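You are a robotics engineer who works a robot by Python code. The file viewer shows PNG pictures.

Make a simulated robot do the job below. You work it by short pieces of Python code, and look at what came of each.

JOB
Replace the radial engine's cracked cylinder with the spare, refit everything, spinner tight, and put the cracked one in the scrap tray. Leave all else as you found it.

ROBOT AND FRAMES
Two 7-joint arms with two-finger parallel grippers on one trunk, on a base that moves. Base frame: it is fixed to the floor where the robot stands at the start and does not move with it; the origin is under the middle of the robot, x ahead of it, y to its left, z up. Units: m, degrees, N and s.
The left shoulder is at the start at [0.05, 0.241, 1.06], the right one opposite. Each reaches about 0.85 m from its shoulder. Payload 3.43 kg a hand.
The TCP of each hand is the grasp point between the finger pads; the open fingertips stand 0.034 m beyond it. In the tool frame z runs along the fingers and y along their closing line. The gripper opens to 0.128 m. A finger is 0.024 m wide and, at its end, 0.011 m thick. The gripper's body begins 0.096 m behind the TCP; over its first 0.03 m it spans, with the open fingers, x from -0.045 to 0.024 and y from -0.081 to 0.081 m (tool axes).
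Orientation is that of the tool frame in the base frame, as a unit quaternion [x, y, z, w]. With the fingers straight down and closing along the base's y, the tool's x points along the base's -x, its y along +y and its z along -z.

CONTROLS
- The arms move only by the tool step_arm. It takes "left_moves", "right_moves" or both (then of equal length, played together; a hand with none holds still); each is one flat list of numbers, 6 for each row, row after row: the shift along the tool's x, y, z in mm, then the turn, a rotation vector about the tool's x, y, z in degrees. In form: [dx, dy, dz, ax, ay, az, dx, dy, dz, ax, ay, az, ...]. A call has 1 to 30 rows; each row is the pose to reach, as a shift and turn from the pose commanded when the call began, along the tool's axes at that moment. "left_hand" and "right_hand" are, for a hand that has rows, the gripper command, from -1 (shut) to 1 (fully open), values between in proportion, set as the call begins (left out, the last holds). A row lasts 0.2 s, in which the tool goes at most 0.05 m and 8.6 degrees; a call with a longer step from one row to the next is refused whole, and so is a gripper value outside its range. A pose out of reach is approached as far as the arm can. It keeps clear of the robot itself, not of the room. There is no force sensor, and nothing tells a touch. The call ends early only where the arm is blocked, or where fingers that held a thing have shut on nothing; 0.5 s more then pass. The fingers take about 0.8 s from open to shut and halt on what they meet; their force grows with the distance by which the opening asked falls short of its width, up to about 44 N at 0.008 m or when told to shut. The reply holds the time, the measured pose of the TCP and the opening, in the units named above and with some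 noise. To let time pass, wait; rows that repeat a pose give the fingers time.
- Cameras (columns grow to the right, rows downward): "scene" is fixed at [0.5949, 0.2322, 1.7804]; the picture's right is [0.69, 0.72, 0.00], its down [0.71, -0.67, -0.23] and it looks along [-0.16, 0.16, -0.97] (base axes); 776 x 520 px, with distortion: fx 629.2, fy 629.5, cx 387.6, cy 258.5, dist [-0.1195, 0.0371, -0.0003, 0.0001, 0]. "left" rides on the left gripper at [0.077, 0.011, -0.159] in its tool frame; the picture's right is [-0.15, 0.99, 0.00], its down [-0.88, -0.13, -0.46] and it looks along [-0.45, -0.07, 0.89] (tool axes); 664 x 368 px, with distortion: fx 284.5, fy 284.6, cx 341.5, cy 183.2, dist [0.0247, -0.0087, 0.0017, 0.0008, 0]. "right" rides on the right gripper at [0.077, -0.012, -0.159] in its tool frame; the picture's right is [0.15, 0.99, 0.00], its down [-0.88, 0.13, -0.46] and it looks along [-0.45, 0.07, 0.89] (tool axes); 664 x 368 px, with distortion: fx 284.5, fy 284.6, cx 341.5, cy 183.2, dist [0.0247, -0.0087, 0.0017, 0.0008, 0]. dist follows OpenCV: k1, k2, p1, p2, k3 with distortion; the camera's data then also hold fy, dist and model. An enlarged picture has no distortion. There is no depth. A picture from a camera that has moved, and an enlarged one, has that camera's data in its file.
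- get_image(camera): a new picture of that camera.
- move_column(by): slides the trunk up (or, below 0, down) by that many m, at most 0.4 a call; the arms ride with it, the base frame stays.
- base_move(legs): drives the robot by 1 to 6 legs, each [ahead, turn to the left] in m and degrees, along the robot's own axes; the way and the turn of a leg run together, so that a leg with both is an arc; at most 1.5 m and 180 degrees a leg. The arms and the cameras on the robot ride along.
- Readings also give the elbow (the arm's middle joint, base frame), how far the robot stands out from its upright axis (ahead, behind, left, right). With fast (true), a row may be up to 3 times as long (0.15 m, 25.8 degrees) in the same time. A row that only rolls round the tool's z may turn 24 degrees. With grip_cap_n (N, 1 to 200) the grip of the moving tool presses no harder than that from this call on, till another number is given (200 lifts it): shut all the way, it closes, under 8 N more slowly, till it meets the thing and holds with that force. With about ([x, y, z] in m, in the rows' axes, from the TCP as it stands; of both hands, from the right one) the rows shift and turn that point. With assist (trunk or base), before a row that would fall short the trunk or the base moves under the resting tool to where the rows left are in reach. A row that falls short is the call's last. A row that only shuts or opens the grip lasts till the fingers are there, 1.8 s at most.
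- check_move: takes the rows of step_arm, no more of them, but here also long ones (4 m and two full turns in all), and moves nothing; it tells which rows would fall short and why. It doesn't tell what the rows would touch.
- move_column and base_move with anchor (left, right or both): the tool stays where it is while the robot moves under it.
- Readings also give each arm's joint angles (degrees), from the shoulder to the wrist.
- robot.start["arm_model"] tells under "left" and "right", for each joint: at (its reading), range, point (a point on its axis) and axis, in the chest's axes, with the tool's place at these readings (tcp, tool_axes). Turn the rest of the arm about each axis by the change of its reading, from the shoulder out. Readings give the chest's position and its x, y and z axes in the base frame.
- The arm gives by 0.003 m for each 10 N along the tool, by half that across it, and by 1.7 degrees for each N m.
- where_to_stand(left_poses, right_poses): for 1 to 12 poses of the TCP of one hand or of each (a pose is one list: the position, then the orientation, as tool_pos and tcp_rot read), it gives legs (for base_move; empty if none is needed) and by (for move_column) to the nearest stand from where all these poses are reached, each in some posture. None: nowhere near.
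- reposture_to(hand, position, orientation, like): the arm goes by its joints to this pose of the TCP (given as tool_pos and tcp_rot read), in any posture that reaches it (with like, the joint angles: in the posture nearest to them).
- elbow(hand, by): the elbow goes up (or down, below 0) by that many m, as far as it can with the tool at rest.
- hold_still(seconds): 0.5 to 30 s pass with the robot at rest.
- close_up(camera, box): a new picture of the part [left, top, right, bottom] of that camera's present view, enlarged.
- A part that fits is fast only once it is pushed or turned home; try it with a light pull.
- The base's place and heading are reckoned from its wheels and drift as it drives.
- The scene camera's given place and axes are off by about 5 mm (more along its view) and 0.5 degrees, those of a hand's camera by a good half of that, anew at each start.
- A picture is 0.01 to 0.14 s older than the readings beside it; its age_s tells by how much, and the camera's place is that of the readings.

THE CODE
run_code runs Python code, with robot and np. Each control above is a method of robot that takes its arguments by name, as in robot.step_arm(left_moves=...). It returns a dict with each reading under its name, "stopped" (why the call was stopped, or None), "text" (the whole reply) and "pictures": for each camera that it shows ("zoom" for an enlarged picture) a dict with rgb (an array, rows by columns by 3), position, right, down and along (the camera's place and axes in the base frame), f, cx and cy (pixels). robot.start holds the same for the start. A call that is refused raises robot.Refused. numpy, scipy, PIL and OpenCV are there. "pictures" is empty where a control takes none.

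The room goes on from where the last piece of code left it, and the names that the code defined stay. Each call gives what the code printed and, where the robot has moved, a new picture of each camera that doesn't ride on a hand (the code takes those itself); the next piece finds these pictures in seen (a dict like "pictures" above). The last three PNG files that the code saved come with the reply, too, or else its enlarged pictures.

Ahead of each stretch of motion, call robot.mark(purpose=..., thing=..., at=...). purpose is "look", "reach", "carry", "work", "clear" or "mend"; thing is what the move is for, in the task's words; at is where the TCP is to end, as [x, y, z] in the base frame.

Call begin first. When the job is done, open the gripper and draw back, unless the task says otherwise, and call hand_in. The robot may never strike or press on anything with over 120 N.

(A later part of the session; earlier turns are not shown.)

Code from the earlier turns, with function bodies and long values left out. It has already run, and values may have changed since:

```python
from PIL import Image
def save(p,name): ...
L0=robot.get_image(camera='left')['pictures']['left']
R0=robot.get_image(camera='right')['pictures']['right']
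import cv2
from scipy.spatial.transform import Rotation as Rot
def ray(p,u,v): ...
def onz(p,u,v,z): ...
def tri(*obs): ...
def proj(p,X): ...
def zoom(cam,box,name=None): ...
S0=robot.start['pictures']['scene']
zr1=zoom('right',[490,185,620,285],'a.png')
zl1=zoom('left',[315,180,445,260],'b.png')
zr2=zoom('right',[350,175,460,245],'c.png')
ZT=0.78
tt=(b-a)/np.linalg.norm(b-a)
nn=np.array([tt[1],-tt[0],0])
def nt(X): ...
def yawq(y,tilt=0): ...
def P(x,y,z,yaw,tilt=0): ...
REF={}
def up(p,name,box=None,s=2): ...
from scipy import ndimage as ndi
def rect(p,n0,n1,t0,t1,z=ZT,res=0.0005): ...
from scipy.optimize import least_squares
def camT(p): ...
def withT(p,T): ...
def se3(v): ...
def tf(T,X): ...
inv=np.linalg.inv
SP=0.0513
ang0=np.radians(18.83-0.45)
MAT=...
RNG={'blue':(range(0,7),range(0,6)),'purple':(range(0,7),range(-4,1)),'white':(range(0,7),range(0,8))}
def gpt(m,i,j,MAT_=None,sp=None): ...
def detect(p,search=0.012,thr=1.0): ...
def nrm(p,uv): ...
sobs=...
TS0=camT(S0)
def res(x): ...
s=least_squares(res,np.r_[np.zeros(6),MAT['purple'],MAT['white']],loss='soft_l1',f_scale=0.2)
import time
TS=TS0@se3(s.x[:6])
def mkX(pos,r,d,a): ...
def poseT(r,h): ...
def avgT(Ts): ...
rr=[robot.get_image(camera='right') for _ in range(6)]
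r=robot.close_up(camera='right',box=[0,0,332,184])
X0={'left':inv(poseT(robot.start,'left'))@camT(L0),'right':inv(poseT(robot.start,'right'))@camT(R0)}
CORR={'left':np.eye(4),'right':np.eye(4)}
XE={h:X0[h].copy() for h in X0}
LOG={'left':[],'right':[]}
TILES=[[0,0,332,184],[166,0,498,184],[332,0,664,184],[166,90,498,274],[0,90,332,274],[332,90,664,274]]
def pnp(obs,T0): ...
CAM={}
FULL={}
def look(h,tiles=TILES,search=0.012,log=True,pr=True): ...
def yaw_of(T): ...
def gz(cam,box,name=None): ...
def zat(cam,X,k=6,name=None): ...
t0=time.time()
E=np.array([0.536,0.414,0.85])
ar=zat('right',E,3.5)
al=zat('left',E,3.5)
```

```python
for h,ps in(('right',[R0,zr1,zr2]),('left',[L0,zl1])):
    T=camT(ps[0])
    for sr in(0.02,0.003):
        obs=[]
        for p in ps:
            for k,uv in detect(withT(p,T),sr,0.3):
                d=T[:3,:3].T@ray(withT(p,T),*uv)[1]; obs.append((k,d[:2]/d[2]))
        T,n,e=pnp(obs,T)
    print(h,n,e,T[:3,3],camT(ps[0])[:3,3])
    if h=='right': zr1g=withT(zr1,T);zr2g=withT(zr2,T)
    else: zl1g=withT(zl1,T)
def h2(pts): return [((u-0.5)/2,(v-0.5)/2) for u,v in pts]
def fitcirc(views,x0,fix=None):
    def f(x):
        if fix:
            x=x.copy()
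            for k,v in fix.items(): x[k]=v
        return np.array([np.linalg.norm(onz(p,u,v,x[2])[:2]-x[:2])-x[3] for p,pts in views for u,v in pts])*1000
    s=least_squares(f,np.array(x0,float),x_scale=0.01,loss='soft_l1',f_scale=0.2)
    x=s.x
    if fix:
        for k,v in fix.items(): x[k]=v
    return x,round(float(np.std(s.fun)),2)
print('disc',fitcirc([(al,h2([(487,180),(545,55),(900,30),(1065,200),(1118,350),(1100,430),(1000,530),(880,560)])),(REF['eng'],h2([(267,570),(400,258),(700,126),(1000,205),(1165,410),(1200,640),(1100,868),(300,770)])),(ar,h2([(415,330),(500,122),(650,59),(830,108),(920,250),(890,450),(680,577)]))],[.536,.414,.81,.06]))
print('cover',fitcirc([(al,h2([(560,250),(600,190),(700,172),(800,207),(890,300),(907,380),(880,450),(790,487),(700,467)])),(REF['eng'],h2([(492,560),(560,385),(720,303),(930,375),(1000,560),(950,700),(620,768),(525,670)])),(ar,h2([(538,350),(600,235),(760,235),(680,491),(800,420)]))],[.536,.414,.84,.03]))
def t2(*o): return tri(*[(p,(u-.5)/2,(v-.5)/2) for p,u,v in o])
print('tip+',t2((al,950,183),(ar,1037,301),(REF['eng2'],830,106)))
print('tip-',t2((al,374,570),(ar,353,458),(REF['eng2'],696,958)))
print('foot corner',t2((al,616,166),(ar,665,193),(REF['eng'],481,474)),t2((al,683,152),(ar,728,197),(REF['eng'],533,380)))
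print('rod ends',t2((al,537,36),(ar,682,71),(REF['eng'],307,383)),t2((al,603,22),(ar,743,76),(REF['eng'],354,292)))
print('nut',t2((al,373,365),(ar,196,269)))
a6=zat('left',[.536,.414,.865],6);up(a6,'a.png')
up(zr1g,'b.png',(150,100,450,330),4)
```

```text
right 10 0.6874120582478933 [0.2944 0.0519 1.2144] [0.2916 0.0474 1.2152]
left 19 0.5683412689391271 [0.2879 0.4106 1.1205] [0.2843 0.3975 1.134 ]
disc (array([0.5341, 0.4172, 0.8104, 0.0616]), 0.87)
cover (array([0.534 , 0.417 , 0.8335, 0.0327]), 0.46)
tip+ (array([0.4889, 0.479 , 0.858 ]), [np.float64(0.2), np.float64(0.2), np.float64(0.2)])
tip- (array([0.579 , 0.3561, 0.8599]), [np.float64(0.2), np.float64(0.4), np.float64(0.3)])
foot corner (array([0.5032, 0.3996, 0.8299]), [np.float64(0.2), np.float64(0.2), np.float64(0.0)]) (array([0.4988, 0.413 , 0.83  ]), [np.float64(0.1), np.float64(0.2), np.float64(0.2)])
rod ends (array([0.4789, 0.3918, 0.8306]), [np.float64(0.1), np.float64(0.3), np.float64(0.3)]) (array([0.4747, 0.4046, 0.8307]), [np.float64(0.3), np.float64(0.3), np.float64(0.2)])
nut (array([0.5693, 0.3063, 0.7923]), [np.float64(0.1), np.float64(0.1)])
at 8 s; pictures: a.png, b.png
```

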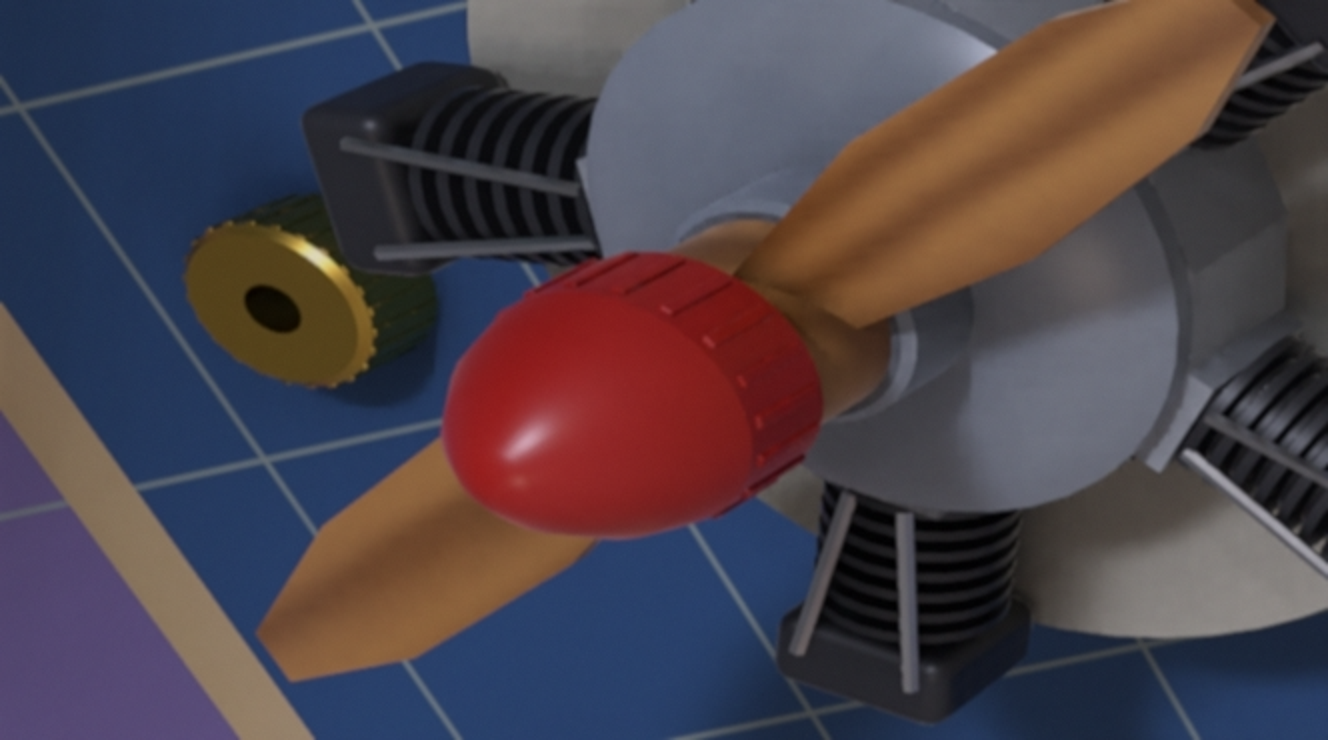

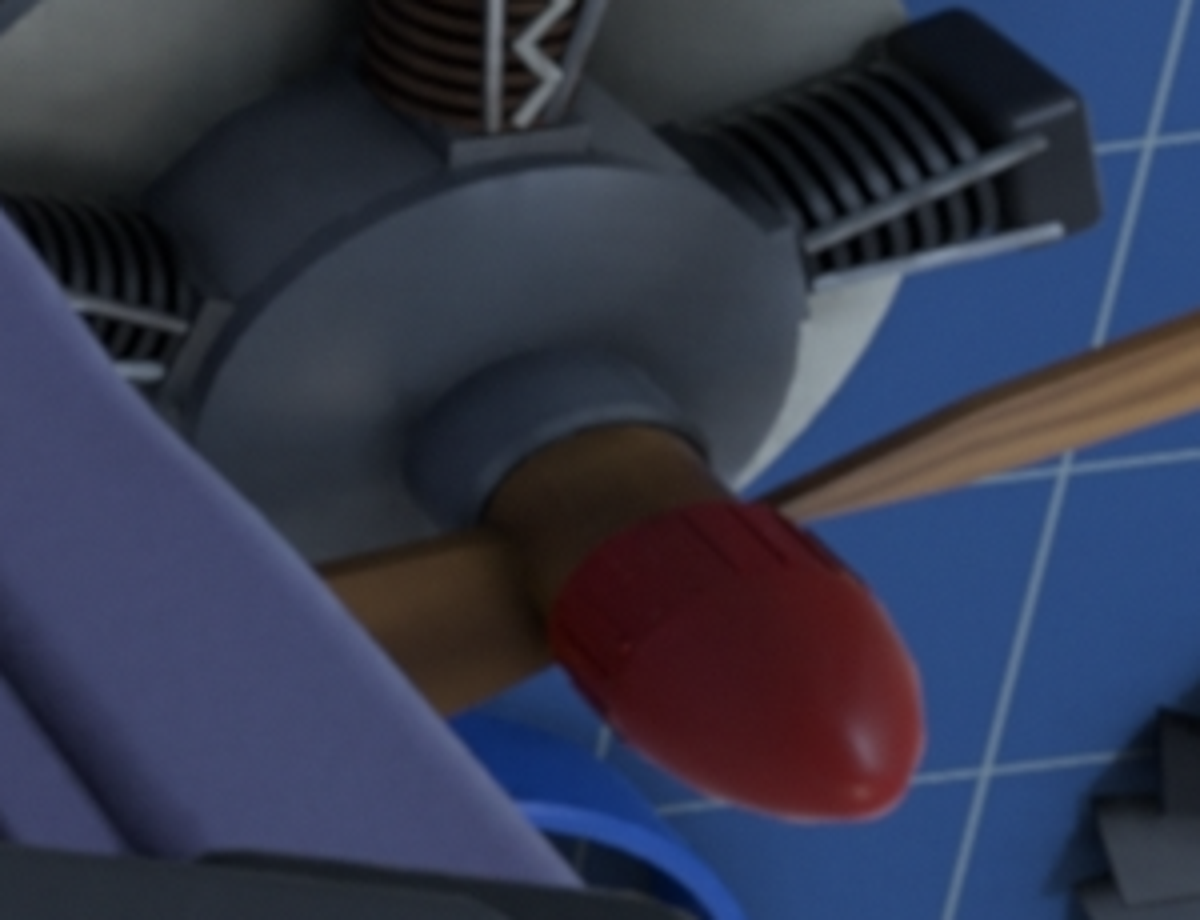

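```python
C=np.array([0.534,0.4172])
fx={0:C[0],1:C[1]}
for nm,pts,z in [('knurl top',[(570,290),(667,310),(708,342),(741,382),(757,422),(760,463)],.87),('knurl bot',[(640,252),(728,273),(790,325),(820,385),(810,450)],.86),('boss top',[(680,238),(730,214),(780,213),(915,330),(905,385),(850,415)],.85),('boss bot',[(800,168),(750,176),(972,320),(960,350)],.84),('hub bot',[(700,232),(760,219),(890,340),(870,390)],.85)]:
    print(nm,fitcirc([(a6,h2(pts))],[*C,z,0.012],fx))
def onaxis(p,u,v,c=None):
    c=C if c is None else c
    o,d=ray(p,u,v); s=((c-o[:2])@d[:2])/(d[:2]@d[:2]); return o+s*d
print('tip',onaxis(a6,470/2,455/2), onaxis(zr1g,150+885/4,100+785/4))
fr=zoom('right',[200,110,470,260]);up(fr,'a.png')
fl=zoom('left',[200,100,470,250]);up(fl,'b.png')
```

```text
knurl top (array([0.534 , 0.4172, 0.8756, 0.0129]), 0.2)
knurl bot (array([0.534 , 0.4172, 0.8664, 0.0134]), 0.13)
boss top (array([0.534 , 0.4172, 0.8499, 0.0128]), 0.65)
boss bot (array([0.534 , 0.4172, 0.8417, 0.0138]), 0.23)
hub bot (array([0.534 , 0.4172, 0.8514, 0.0113]), 0.04)
tip [0.5316 0.4157 0.8945] [0.5329 0.4179 0.8956]
at 8 s; pictures: a.png, b.png
```

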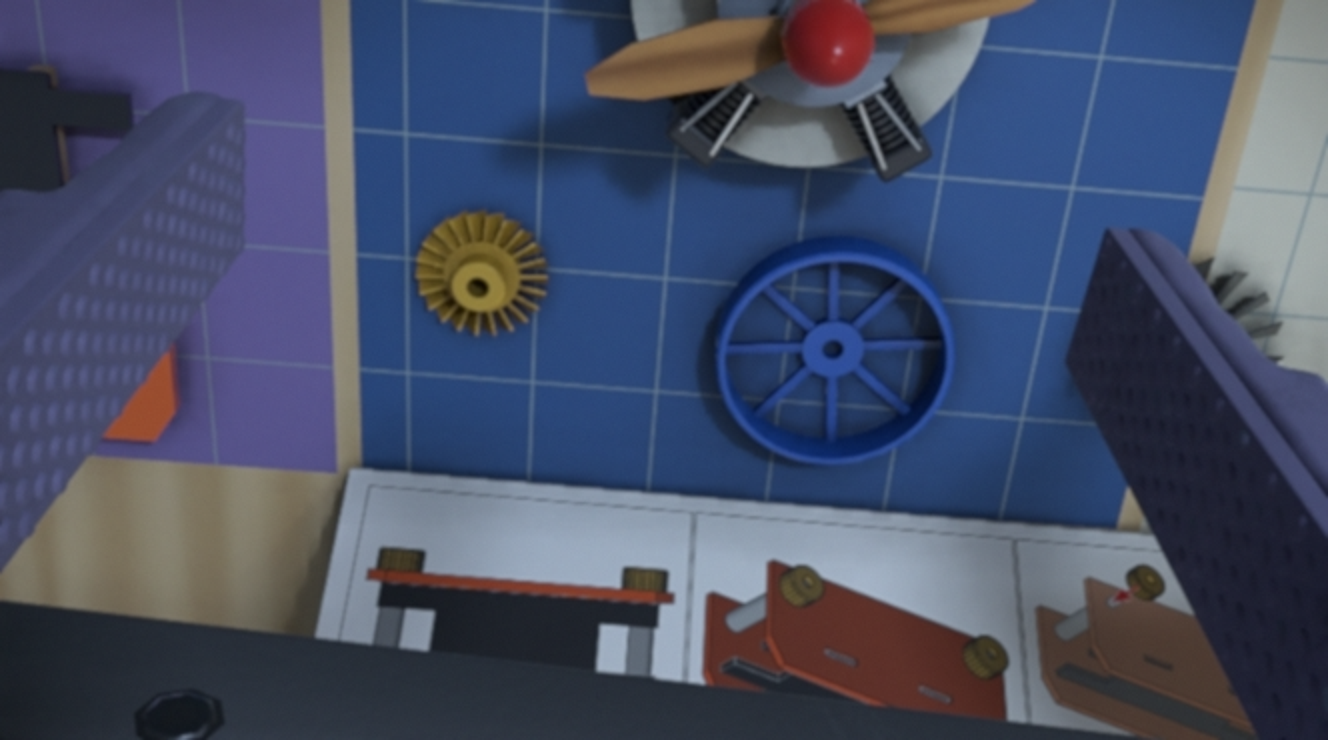

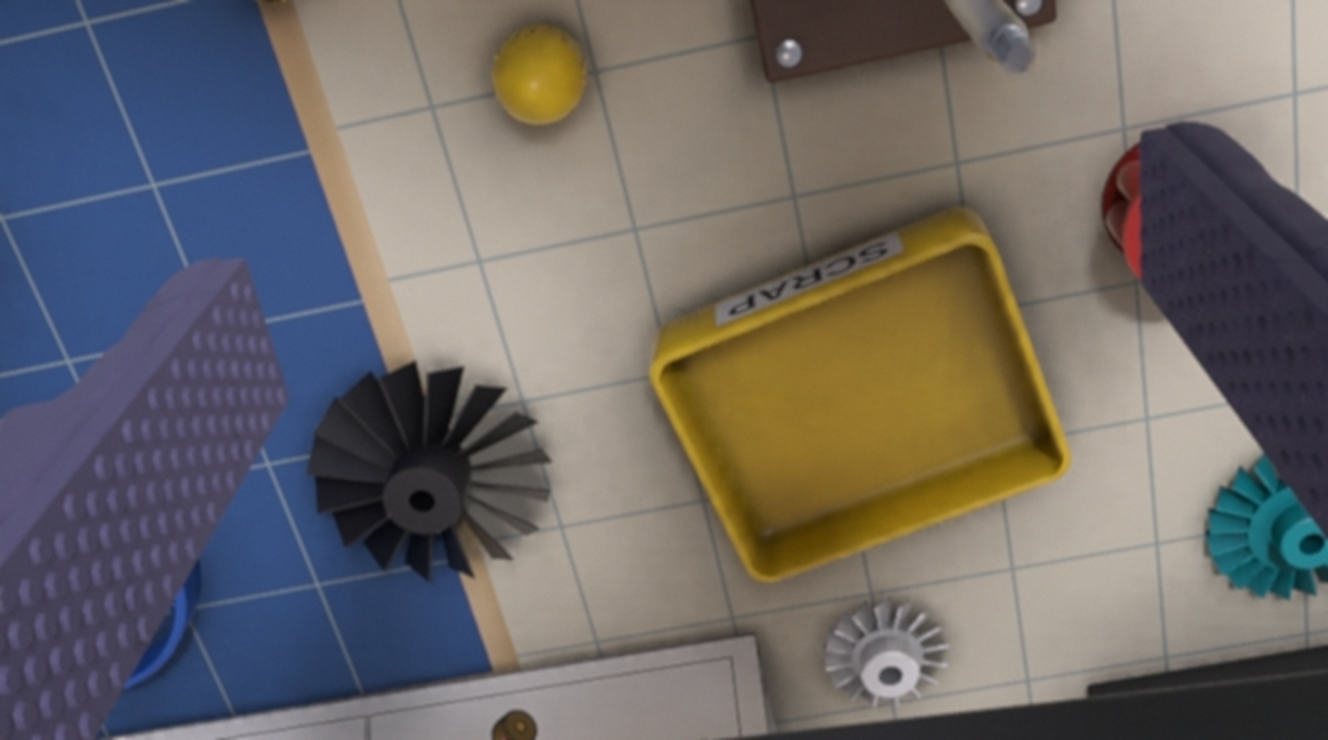

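```python
FT={'right':[nrm(fr,uv) for uv in h2([(243,103),(244,247),(1107,229),(1066,362)])],'left':[nrm(fl,uv) for uv in h2([(243,260),(287,397),(1143,132),(1141,277)])]}
def ftp(w=0.012,o=0.064): return np.array([[w,-o,.034],[-w,-o,.034],[w,o,.034],[-w,o,.034]])
for h in FT:
    def f(x):
        T=X0[h].copy();T[:3,3]+=x[:3];c=tf(inv(T),ftp(x[3]));return (c[:,:2]/c[:,2:]-FT[h]).ravel()*200
    s=least_squares(f,[0,0,0,0.012],x_scale=0.01);print(h,s.x,s.fun)
    XE[h]=X0[h].copy();XE[h][:3,3]+=s.x[:3]
    G=CAM[h]@inv(XE[h]);CORR[h]=G@inv(LOG[h][-1]['Tr']);print(G[:3,3],G[:3,3]-LOG[h][-1]['Tr'][:3,3])
```

```text
right [ 0.0025  0.0044 -0.0038  0.0113] [ 0.033   0.2742 -0.1153  0.2969 -0.0307 -0.3066  0.1159 -0.2861]
[0.5268 0.3671 1.1317] [ 0.0106  0.0012 -0.0042]
left [-0.0035  0.0001  0.0029  0.011 ] [ 0.0868  0.0082 -0.1232 -0.2471 -0.1675 -0.0319  0.207   0.2624]
[0.4354 0.6932 1.0469] [ 0.0076  0.0115 -0.0071]
at 8 s; pictures: none, as the robot has not moved
```

```python
k=0.05/SP
def sim(X): return k*(np.array(X)-[0.5268,0.3671,0.78])+[0.5161,0.3659,0.793]
for m in MAT: MAT[m]=[*sim([*MAT[m][:2],0.78])[:2],MAT[m][2]]
SP=0.05;ZT=0.793
def simT(T): T=T.copy();T[:3,3]=sim(T[:3,3]);return T
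TS=simT(TS)
for n_ in REF: REF[n_]=withT(REF[n_],TS)
for h in CAM:
    CAM[h]=simT(CAM[h]);LOG[h][-1]['T']=CAM[h];FULL[h]=withT(FULL[h],CAM[h])
    G=CAM[h]@inv(XE[h]);CORR[h]=G@inv(LOG[h][-1]['Tr']);print(h,G[:3,3],G[:3,3]-LOG[h][-1]['Tr'][:3,3],G[:3,2],yaw_of(G),yaw_of(LOG[h][-1]['Tr']))
ar=withT(ar,CAM['right']);al=withT(al,CAM['left']);a6=withT(a6,CAM['left'])
zr1g,zr2g,zl1g=[withT(p,simT(camT(p))) for p in(zr1g,zr2g,zl1g)]
C=sim([*C,0.8])[:2];print(C)
for nm,z in dict(disc=.8104,foot=.830,cover=.8335,bossbot=.8417,bosstop=.8505,blade=.859,knurlbot=.8664,knurltop=.8756,tip=.896).items(): print(nm,round(sim([0,0,z])[2],4),round(sim([0,0,z])[2]-ZT,4))
def TG(x,y,z,yaw,tilt=0):
    T=np.eye(4);T[:3,:3]=Rot.from_quat(yawq(yaw,tilt)).as_matrix();T[:3,3]=[x,y,z];return T
CMD={h:LOG[h][-1]['Tr'].copy() for h in LOG}
def rel(A,B):
    D=inv(A)@B;return np.r_[D[:3,3]*1000,np.degrees(Rot.from_matrix(D[:3,:3]).as_rotvec())]
rows=[rel(CMD['right'],TG(*C,1.0,-60)),rel(CMD['right'],TG(*C,0.95,-150)),rel(CMD['right'],TG(*C,0.92,-240)),rel(CMD['right'],TG(*C,0.92,-260))]
print(rows)
print(robot.check_move(right_moves=[float(v) for v in np.ravel(rows)])['text'])
```

```text
right [0.518  0.3666 1.1317] [ 0.0018  0.0007 -0.0042] [-0.0028  0.0032 -1.    ] 14.876871059975121 14.648583757693055
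left [0.4289 0.6839 1.0492] [ 0.0011  0.0022 -0.0048] [ 0.006  -0.0032 -1.    ] 14.56579306610932 14.704049989163165
[0.5231 0.4147]
disc 0.8226 0.0296
foot 0.8417 0.0487
cover 0.8451 0.0521
bossbot 0.8531 0.0601
bosstop 0.8617 0.0687
blade 0.87 0.077
knurlbot 0.8772 0.0842
knurltop 0.8862 0.0932
tip 0.9061 0.1131
[array([-19.2251,  45.1577, 135.9758,   0.0999,  -0.1379,  74.6485]), array([-19.265 ,  45.0252, 185.9756,  -0.0363,  -0.2269, 164.6484]), array([ -19.2889,   44.9457,  215.9755,    0.1484,    0.1075, -105.3514]), array([-19.2889,  44.9457, 215.9755,   0.1567,   0.0761, -85.3514])]
right hand would fall short: row 3, 4 (row 3: joint 7 at its end (1 is at the shoulder); short by 0.002 m and 25.0 degrees; another posture of the arm reaches the last pose; with assist the robot looks for a place from which the rows are in reach)
at 8 s; pictures: scene
```

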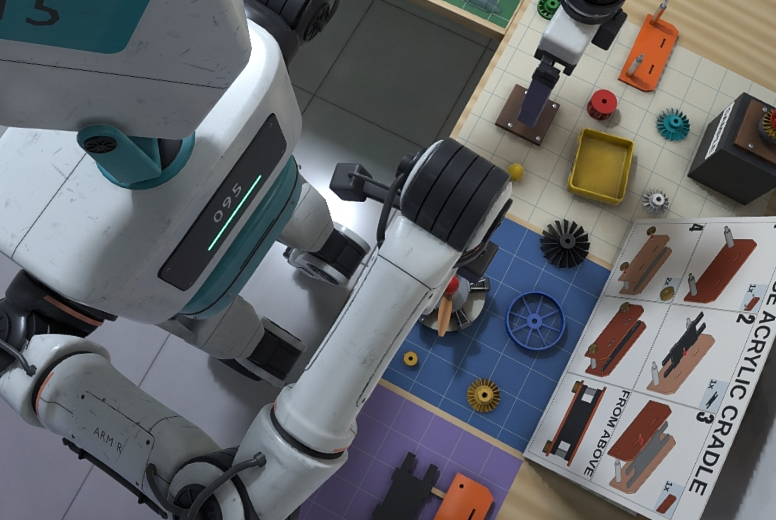

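```python
def chk(h,Ts):
    rows=[rel(CMD[h],T) for T in Ts]
    return robot.check_move(**{h+'_moves':[float(v) for v in np.ravel(rows)]})['text']
print(chk('right',[TG(*C,1.0,-60),TG(*C,0.95,-120)]+[TG(*C,0.918,y) for y in range(-170,-271,-10)]))
print(chk('right',[TG(*C,1.0,0),TG(*C,0.95,10)]+[TG(*C,0.918,y) for y in range(30,141,10)]))
AM=robot.start['arm_model']
def fk(h,q,chest=None):
    m=AM[h];T=np.eye(4);pts=[]
    for a,a0,p,ax in zip(q,m['at'],m['point'],m['axis']):
        pts.append(tf(T,p))
        R=Rot.from_rotvec(np.array(ax)/np.linalg.norm(ax)*np.radians(a-a0)).as_matrix();J=np.eye(4);J[:3,:3]=R;J[:3,3]=p-R@p;T=T@J
    E=np.eye(4);E[:3,:3]=np.array(m['tool_axes']).T;E[:3,3]=m['tcp']
    return T@E,np.array(pts)
```

```text
right hand would fall short: row 3, 4, 5, 6, 7, 8, 9, 10, 11, 12 (row 3: joint 7 at its end (1 is at the shoulder); short by 0.01 m and 95.0 degrees; another posture of the arm reaches the last pose; with assist the robot looks for a place from which the rows are in reach)
right hand would fall short: row 10, 11, 12, 13, 14 (row 10: joint 7 at its end (1 is at the shoulder); short by 0.0 m and 5.0 degrees; another posture of the arm reaches the last pose; with assist the robot looks for a place from which the rows are in reach)
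at 8 s; pictures: scene
```

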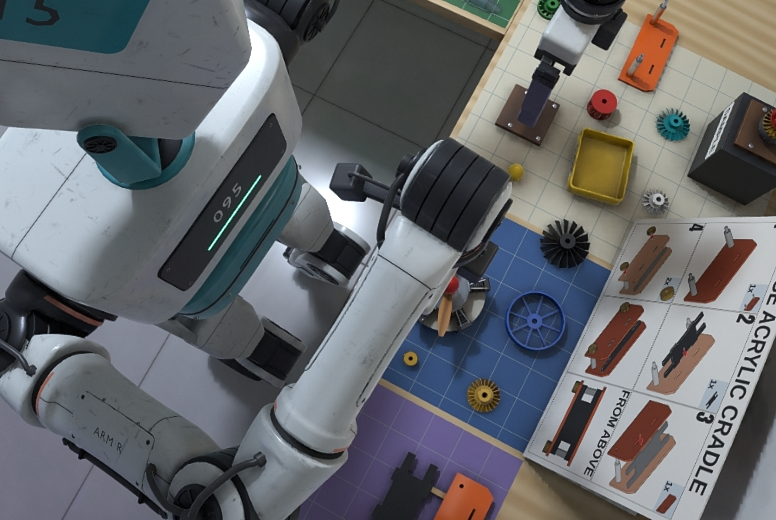

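```python
from scipy.interpolate import PchipInterpolator
ST={'right':np.array([0.518,0.3666,1.1317,14.8,0.]),'left':np.array([0.4289,0.6839,1.0492,14.7,0.])}
CMD={h:TG(*ST[h]) for h in ST}
for h in LOG: LOG[h][-1]['cmd']=CMD[h].copy()
def gw(w): return float(np.clip(w/0.064-1,-1,1))
def plan(h,wps,v=0.04,w=8.2,n=None,smooth=0.0):
    Q=[ST[h].copy()]
    for p in wps:
        q=Q[-1].copy()
        for i,a in enumerate(p):
            if a is not None: q[i]=a
        Q.append(q)
    Q=np.array(Q);d=np.diff(Q,axis=0)
    vs=np.broadcast_to(v,len(d))
    c=np.maximum(np.maximum(np.linalg.norm(d[:,:3],axis=1)/vs,np.hypot(d[:,3],d[:,4])/w),1e-6);s=np.r_[0,np.cumsum(c)]
    N=n or (int(np.ceil(s[-1]+1.0)) if s[-1]>2 else int(np.ceil(s[-1])))
    wt=np.ones(N)
    if N>2: wt[0]=wt[-1]=0.5
    u=np.cumsum(wt)/wt.sum()*s[-1]
    f=lambda u:np.stack([np.interp(u,s,Q[:,i]) for i in range(5)],-1)
    if smooth:
        r=np.minimum(smooth,np.minimum(u,s[-1]-u)); return np.mean([f(u+a*r) for a in np.linspace(-1,1,9)],0)
    return f(u)
def rows_of(h,Q):
    out=[];prev=np.zeros(3)
    for q in Q:
        r=rel(CMD[h],TG(*q));rv=r[3:];a=np.linalg.norm(rv)
        if a>1e-6:
            alt=rv*(a-360)/a
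            if np.linalg.norm(alt-prev)<np.linalg.norm(rv-prev): rv=alt
        prev=rv;out+=[float(x) for x in np.r_[r[:3],rv]]
    return out
LAST={}
def run(paths,grips={},**kw):
    N=len(next(iter(paths.values())))
    for i0 in range(0,N,30):
        a=dict(kw)
        for h,Q in paths.items():
            a[h+'_moves']=rows_of(h,Q[i0:i0+30])
            if grips.get(h) is not None: a[h+'_hand']=grips[h]
        r=robot.step_arm(**a);LAST['r']=r
        for h,Q in paths.items():
            ST[h]=Q[i0:i0+30][-1].copy();CMD[h]=TG(*ST[h])
        if r['stopped'] or 'short' in r['text']: print('!!',r['stopped'],r['text']);break
    for h in paths:
        T=poseT(r,h);print(h,'t',r['time_s'],'cmd',ST[h],'rep-cmd mm',np.round((T[:3,3]-ST[h][:3])*1000,1),'dyaw %.2f'%((yaw_of(T)-ST[h][3]+180)%360-180),'z',T[:2,2],'w',r[h+'_width'],'q',r[h+'_joint angles'])
    return r
def go(h,wps,g=None,v=0.04,w=8.2,n=None,smooth=0.0,**kw): return run({h:plan(h,wps,v,w,n,smooth)},{h:g},**kw)
def grip(h,g,**kw): return run({h:ST[h][None].copy()},{h:g},**kw)
def check(h,wps,**kw):
    Q=plan(h,wps,**kw)
    if len(Q)>30: Q=Q[np.linspace(0,len(Q)-1,30).round().astype(int)]
    return len(Q),robot.check_move(**{h+'_moves':rows_of(h,Q)})['text']
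wp=[[*C,0.955,-220]]
n_,t_=check('right',wp);print(n_,t_)
if 'short' not in t_:
    robot.mark(purpose='reach',thing='spinner',at=[float(C[0]),float(C[1]),0.917])
    go('right',wp,g=gw(0.05))
    look('right')
    b1=zat('right',[*C,0.89],3);up(b1,'a.png')
    b2=zat('left',[*C,0.89],3);up(b2,'b.png')
```

```text
30 every row is in reach
right t 14.0 cmd [   0.5231    0.4147    0.955  -220.        0.    ] rep-cmd mm [-1.2 -0.7  3.1] dyaw 0.01 z [-0.0026 -0.0012] w 0.0502 q [121.7, -9.7, -114.2, 82.7, -52.2, 68.9, 132.6]
right pts 42 / 42 err 0.16 tool in G [0.5251 0.4143 0.9546] yaw 140.30 z-axis [-0.0053 -0.0045 -1.    ] rep [0.5219 0.414  0.9601]
at 14 s; pictures: scene, a.png, b.png
```

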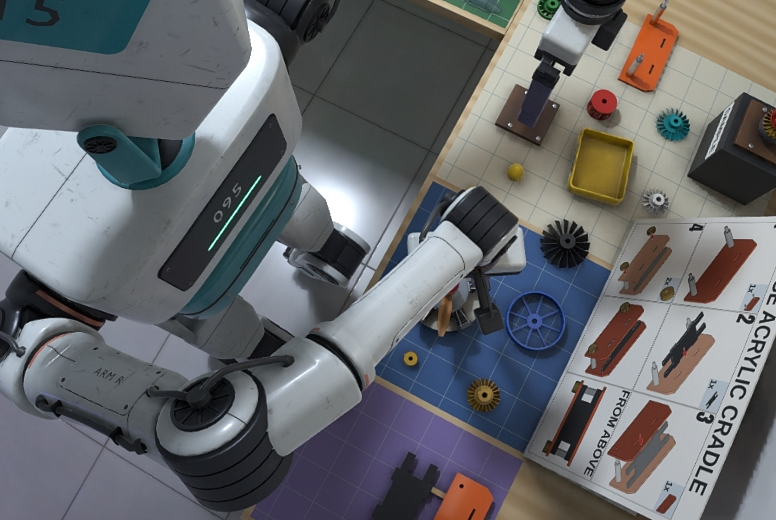

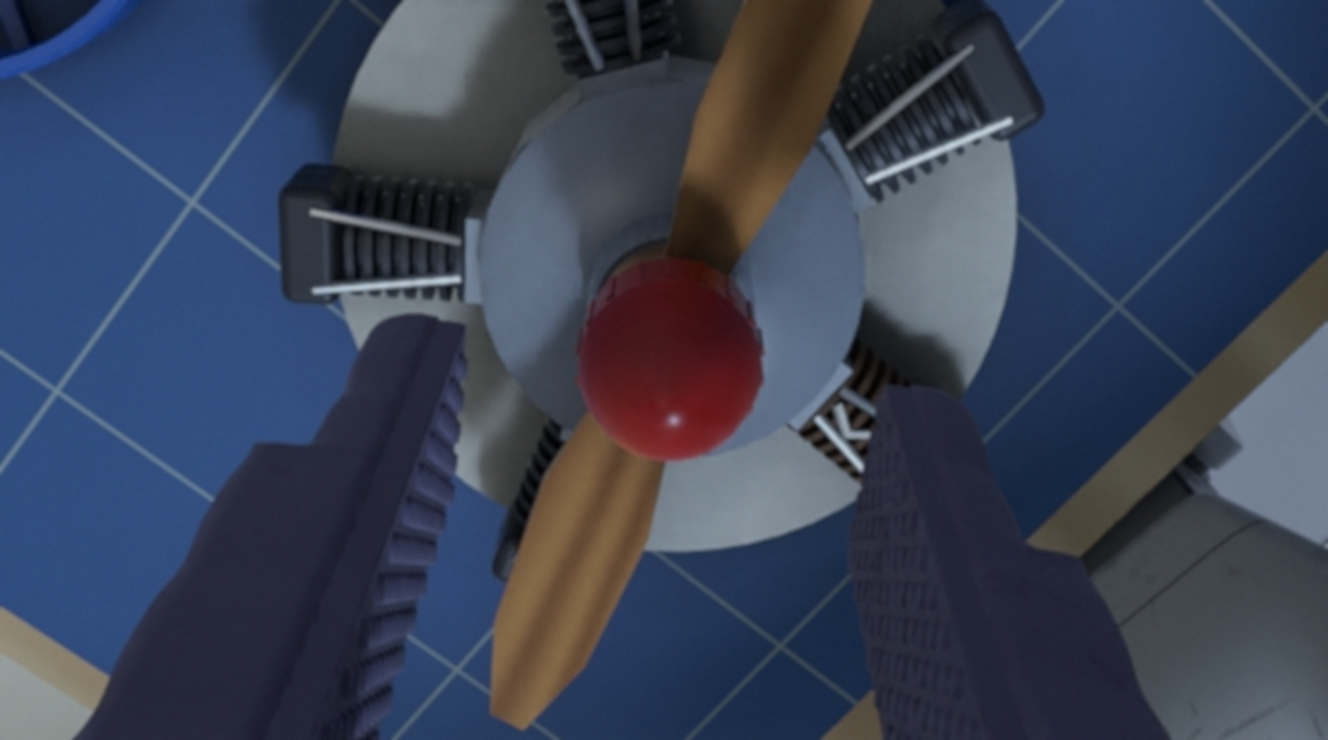

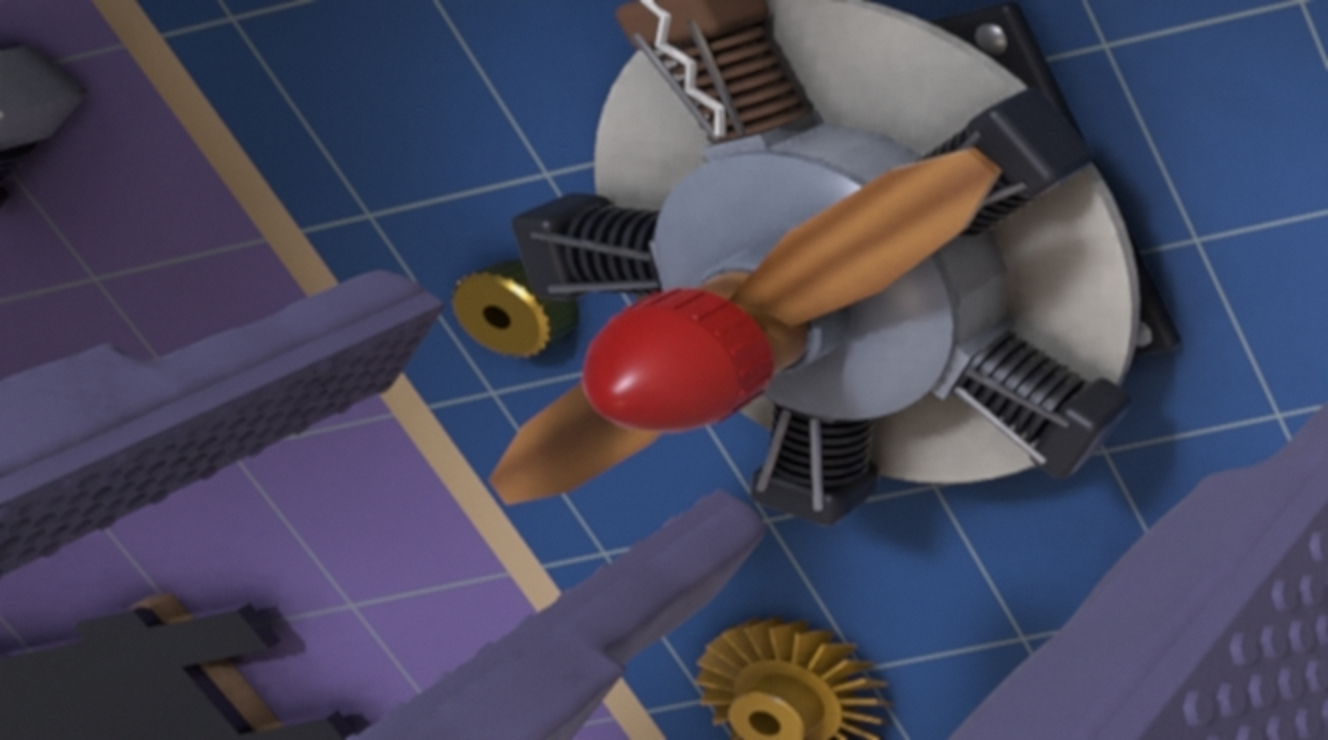

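```python
look('left',search=0.005,log=False);b2=withT(b2,CAM['left'])
Gt=CAM['right']@inv(XE['right'])
for a,b in(((885,388),(389,390)),((848,555),(441,302))):
    X,e=t2((b1,*a),(b2,*b));print(X,e,tf(inv(Gt),X))
def intool(h,p,u,v,z=0.034):
    q=withT(p,XE[h]);return onz(q,(u-.5)/2,(v-.5)/2,z)
print(intool('right',b1,885,388),intool('right',b1,464,324),intool('right',b1,848,555))
print(LAST['r']['text'])
print('cover',fitcirc([(b1,h2([(482,250),(510,165),(600,85),(670,72),(830,160),(863,270),(830,380),(760,440),(540,405),(495,340)])),(al,h2([(560,250),(600,190),(700,172),(800,207),(890,300),(907,380),(880,450),(790,487),(700,467)]))],[*C,.845,.03]))
```

```text
left pts 93 / 93 err 0.20 tool in G [0.4293 0.6836 1.0492] yaw 14.53 z-axis [ 0.0063 -0.003  -1.    ] rep [0.4281 0.6815 1.054 ]
[0.5165 0.3876 0.9189] [np.float64(0.3), np.float64(0.3)] [0.0105 0.0258 0.0359]
[0.4982 0.4024 0.9182] [np.float64(0.1), np.float64(0.1)] [-0.013   0.0261  0.0366]
[0.0111 0.0258 0.034 ] [ 0.0117 -0.0257  0.034 ] [-0.0118  0.0256  0.034 ]
time_s: 14.0
left_tool_pos: [0.4284, 0.6812, 1.0517]
left_tcp_rot: [-0.128, 0.992, 0.001, 0.0]
left_width: 0.1281
left_joint angles: [-10.2, 114.7, 23.7, 111.8, 117.1, -91.7, 29.7]
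left_elbow: [0.1355, 0.7421, 1.2717]
right_tool_pos: [0.5219, 0.414, 0.9581]
right_tcp_rot: [0.94, -0.342, -0.001, 0.001]
right_width: 0.0502
right_joint angles: [121.7, -9.7, -114.2, 82.7, -52.2, 68.9, 132.6]
right_elbow: [0.5216, 0.1293, 1.2923]
right joints allow a turn about the tool's z of: [40.0, -310.0]
trunk travel left (down, up): [-0.311, 0.09]
robot x, y, heading: [0.1735, 0.2165, 14.3]
stands out: [0.462, 0.28, 0.592, 0.3]
chest position: [0.1754, 0.2165, 1.1391]
chest axes: [[0.9677, 0.2522, 0.0], [-0.2522, 0.9677, 0.0], [0.0, 0.0, 1.0]]
cover (array([0.5232, 0.4141, 0.8446, 0.032 ]), 0.45)
at 14 s; pictures: 070_zoom.png, 071_zoom.png, 072_zoom.png
```

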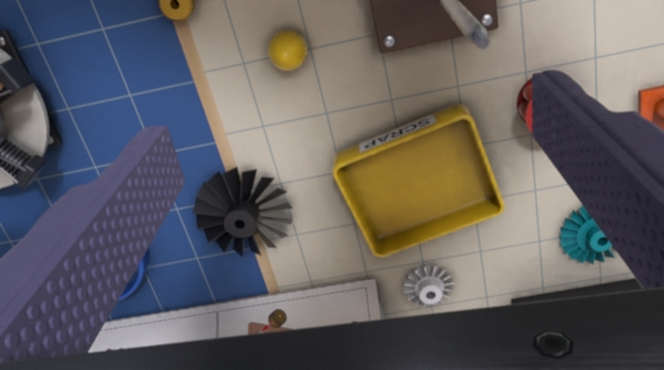

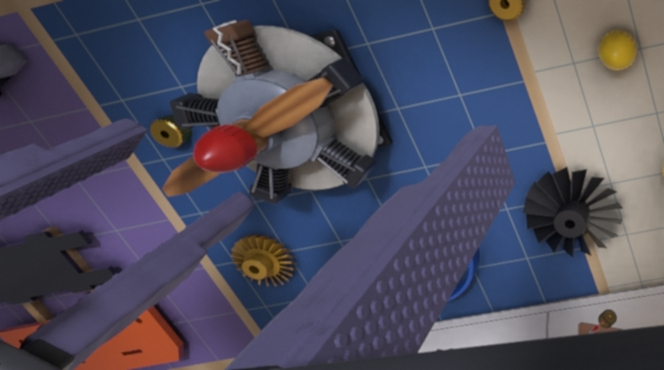

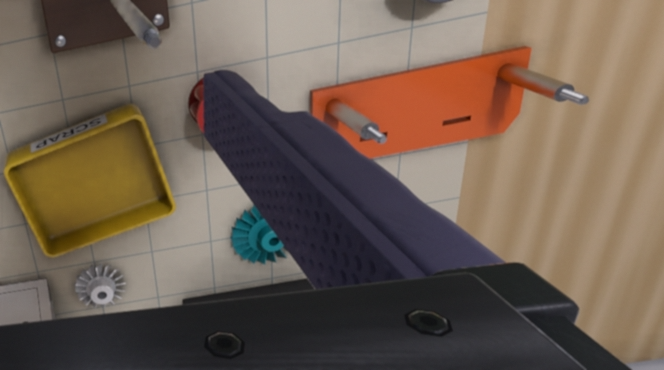

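```python
FOBS={h:[(sx,sy,0.1281,FT[h][i]) for i,(sx,sy) in enumerate([(1,-1),(-1,-1),(1,1),(-1,1)])] for h in FT}
FOBS['right']+=[(sx,sy,0.0502,nrm(b1,h2([uv])[0])) for sx,sy,uv in[(1,1,(885,388)),(1,-1,(464,324)),(-1,1,(848,555))]]
def calib(h,pr=True):
    def un(x): return se3(x[:6])@X0[h],se3(np.r_[x[6:9],0,0,x[9]])
    def f(x):
        Xe,W=un(x);r=[]
        for l in LOG[h]:
            d=rel(W@l['Tr'],l['T']@inv(Xe));r+=list(d[:3]/0.9)+list(d[3:]/0.12)
        for sx,sy,w,o in FOBS[h]:
            c=tf(inv(Xe),[sx*x[10],sy*(w/2+x[11]),0.034]);r+=list((c[:2]/c[2]-o)*200/0.2)
        r+=[(x[11]-0.0008)/0.0001,(x[9]-0.002)/0.003]+list(x[3:6]/0.005)
        return np.array(r)
    s=least_squares(f,np.r_[np.zeros(10),0.0115,0.0008],x_scale=0.01)
    XE[h],CORR[h]=un(s.x)
    if pr:
        print(s.x,np.std(s.fun))
        for l in LOG[h]:
            G=l['T']@inv(XE[h]);print('G-cmd',np.round((G[:3,3]-l['cmd'][:3,3])*1000,1),'G-rep',np.round((G[:3,3]-l['Tr'][:3,3])*1000,1),'z',G[:2,2],'yaw %.2f %.2f'%(yaw_of(G),yaw_of(l['cmd'])))
calib('right');calib('left')
def toolG(h): return CAM[h]@inv(XE[h])
print(tf(toolG('right'),[0,0,0.034]))
def circ(c,z,r,n=72):
    a=np.linspace(0,2*np.pi,n,endpoint=False);return np.stack([c[0]+r*np.cos(a),c[1]+r*np.sin(a),np.full(n,z)],1)
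def over(p,sets,name,s=2):
    im=cv2.resize(p['rgb'],None,fx=s,fy=s,interpolation=cv2.INTER_CUBIC)
    for X in sets:
        for u,v in proj(p,X): cv2.circle(im,(int(round((u*s+(s-1)/2)*8)),int(round((v*s+(s-1)/2)*8))),10,(0,255,0),-1,cv2.LINE_AA,3)
    Image.fromarray(im).save(name)
SETS=[circ(C,.8448,.032),circ(C,.8226,.060),circ(C,.8862,.0128,36)]
over(b1,SETS,'a.png');over(REF['eng'],SETS,'b.png');over(al,SETS,'c.png')
```

```text
[ 0.0036  0.0042 -0.0063 -0.0006  0.0004 -0.0047  0.0025  0.001  -0.0074
 -0.0001  0.0115  0.0008] 0.5272245711131804
G-cmd [ 0.9  0.4 -2.6] G-rep [ 2.8  1.1 -6.8] z [-0.0022  0.0027] yaw 14.61 14.80
G-cmd [ 1.   0.1 -3. ] G-rep [ 2.3  0.9 -8.1] z [-0.0052 -0.0037] yaw 140.03 140.00
[-0.0024  0.0004  0.0004  0.0022 -0.0041  0.0026  0.0028  0.0019 -0.0073
  0.0008  0.0111  0.0008] 0.5716152426280671
G-cmd [ 1.1 -0.  -2.5] G-rep [ 2.2  2.2 -7.3] z [ 0.0015 -0.0021] yaw 14.71 14.70
[0.524  0.4147 0.918 ]
at 14 s; pictures: a.png, b.png, c.png
```

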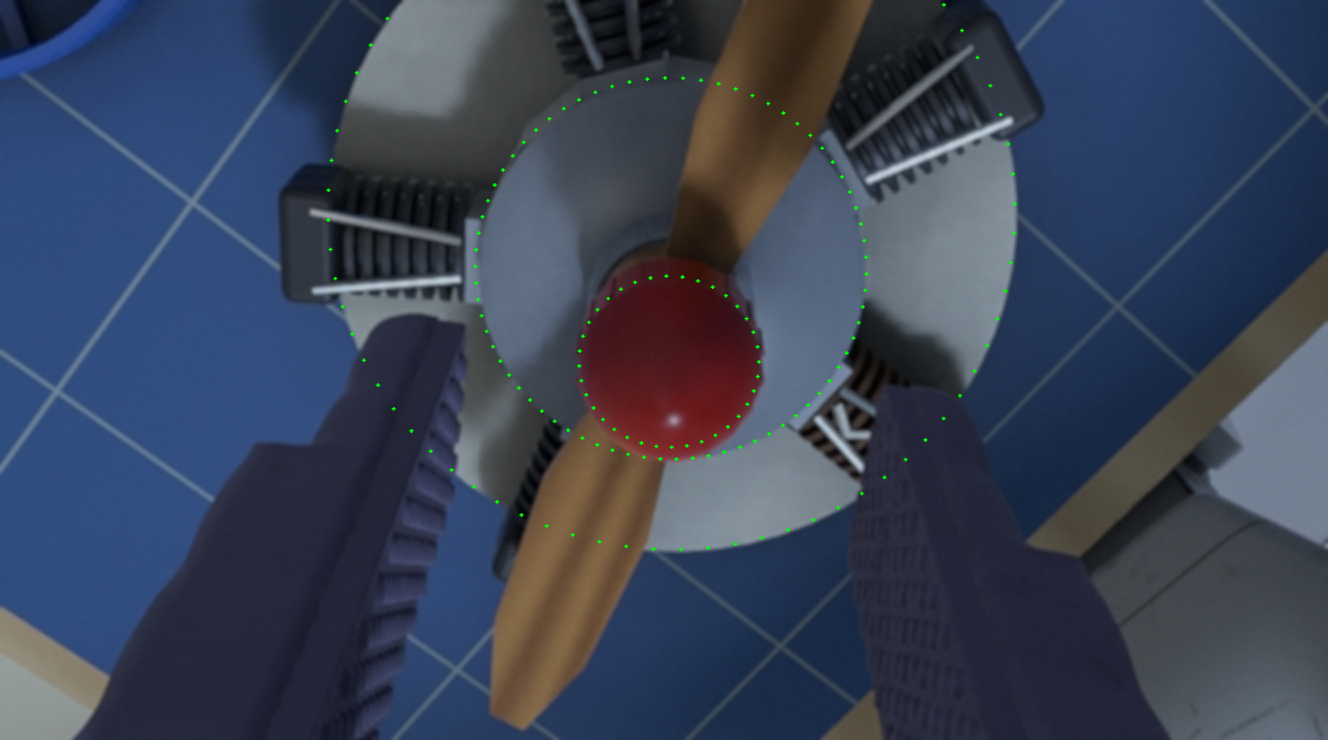

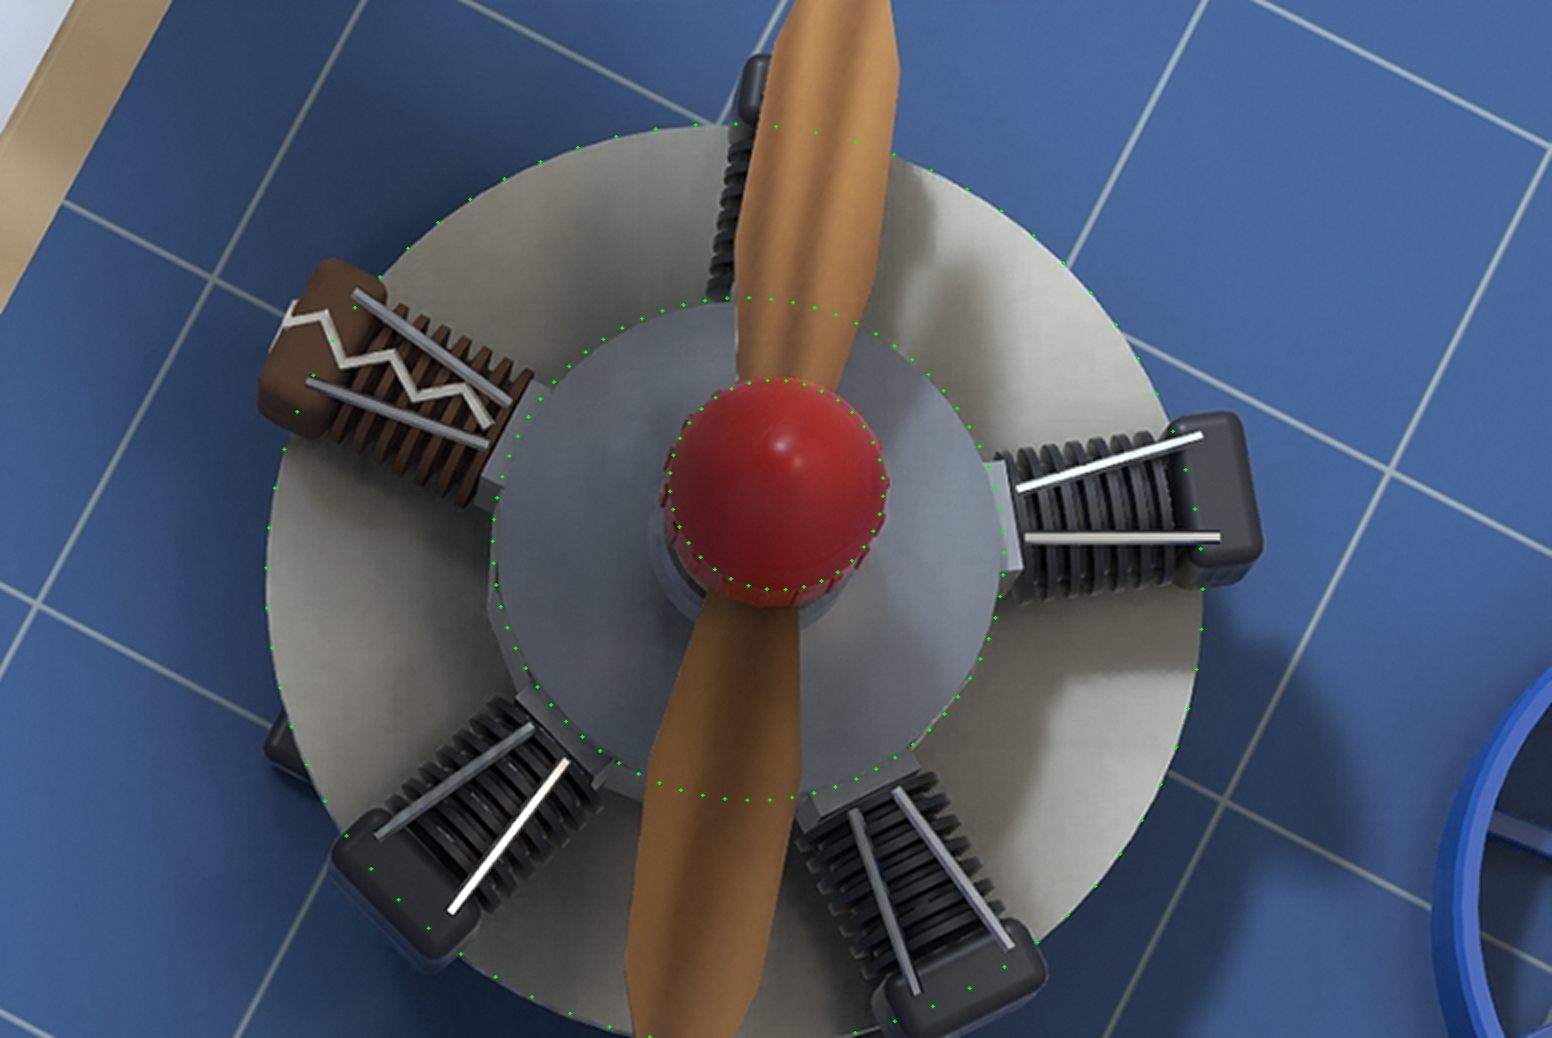

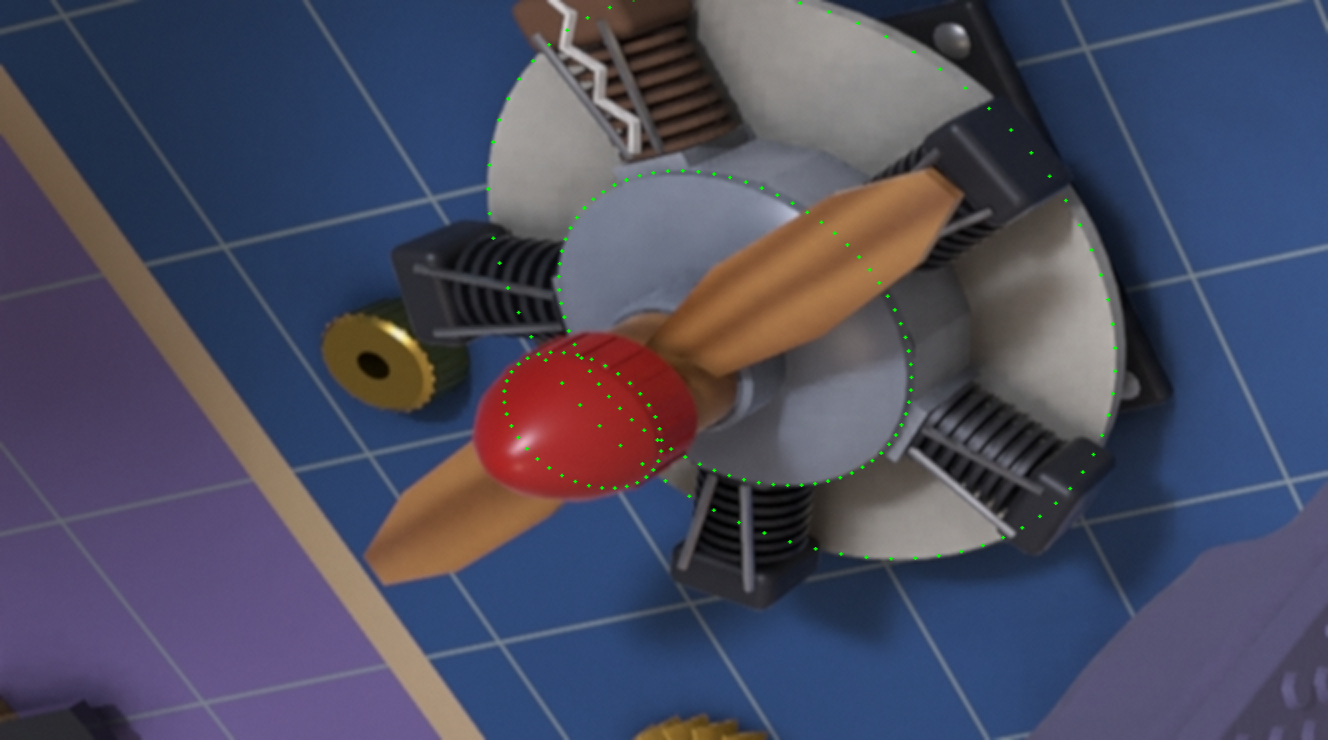

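```python
def rebase(h,d):
    ST[h][:3]+=d;CMD[h]=TG(*ST[h])
    for l in LOG[h]: l['cmd'][:3,3]+=d
rebase('right',np.array([1.0,0.2,-2.8])/1000);rebase('left',np.array([1.1,0,-2.5])/1000)
C=np.array([0.5231,0.4145])
def tipG(h): return tf(toolG(h),[0,0,0.034])
go('right',[[*C,0.913,-245]],v=0.012)
look('right',search=0.005);print(tipG('right'))
e=tipG('right')-[*C,0.879]
if np.abs(e).max()<0.0015:
    grip('right',-1)
    look('right',search=0.005,log=False);print(tipG('right'))
b1=zat('right',[*C,0.885],4);up(b1,'a.png')
b2=zat('left',[*C,0.88],5);up(b2,'b.png')
```

```text
right t 15.3 cmd [   0.5231    0.4145    0.913  -245.        0.    ] rep-cmd mm [-2.9 -1.4  7.9] dyaw -0.09 z [-0.0038 -0.0023] w 0.0502 q [121.5, -12.7, -120.8, 83.7, -49.7, 61.7, 156.7]
right pts 20 / 20 err 0.21 tool in G [0.5237 0.4142 0.9128] yaw 114.77 z-axis [-0.0078 -0.0029 -1.    ] rep [0.5215 0.4132 0.9202]
[0.5234 0.4141 0.8788]
right t 16.5 cmd [   0.5231    0.4145    0.913  -245.        0.    ] rep-cmd mm [-3.3 -1.4  7.9] dyaw -0.25 z [-0.0055 -0.0012] w 0.0248 q [121.5, -12.7, -120.8, 83.8, -49.6, 61.7, 156.8]
right pts 24 / 24 err 0.21 tool in G [0.5233 0.4142 0.9127] yaw 114.72 z-axis [-0.0083 -0.0029 -1.    ] rep [0.5211 0.4133 0.9201]
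[0.523  0.4141 0.8787]
at 17 s; pictures: scene, a.png, b.png
```

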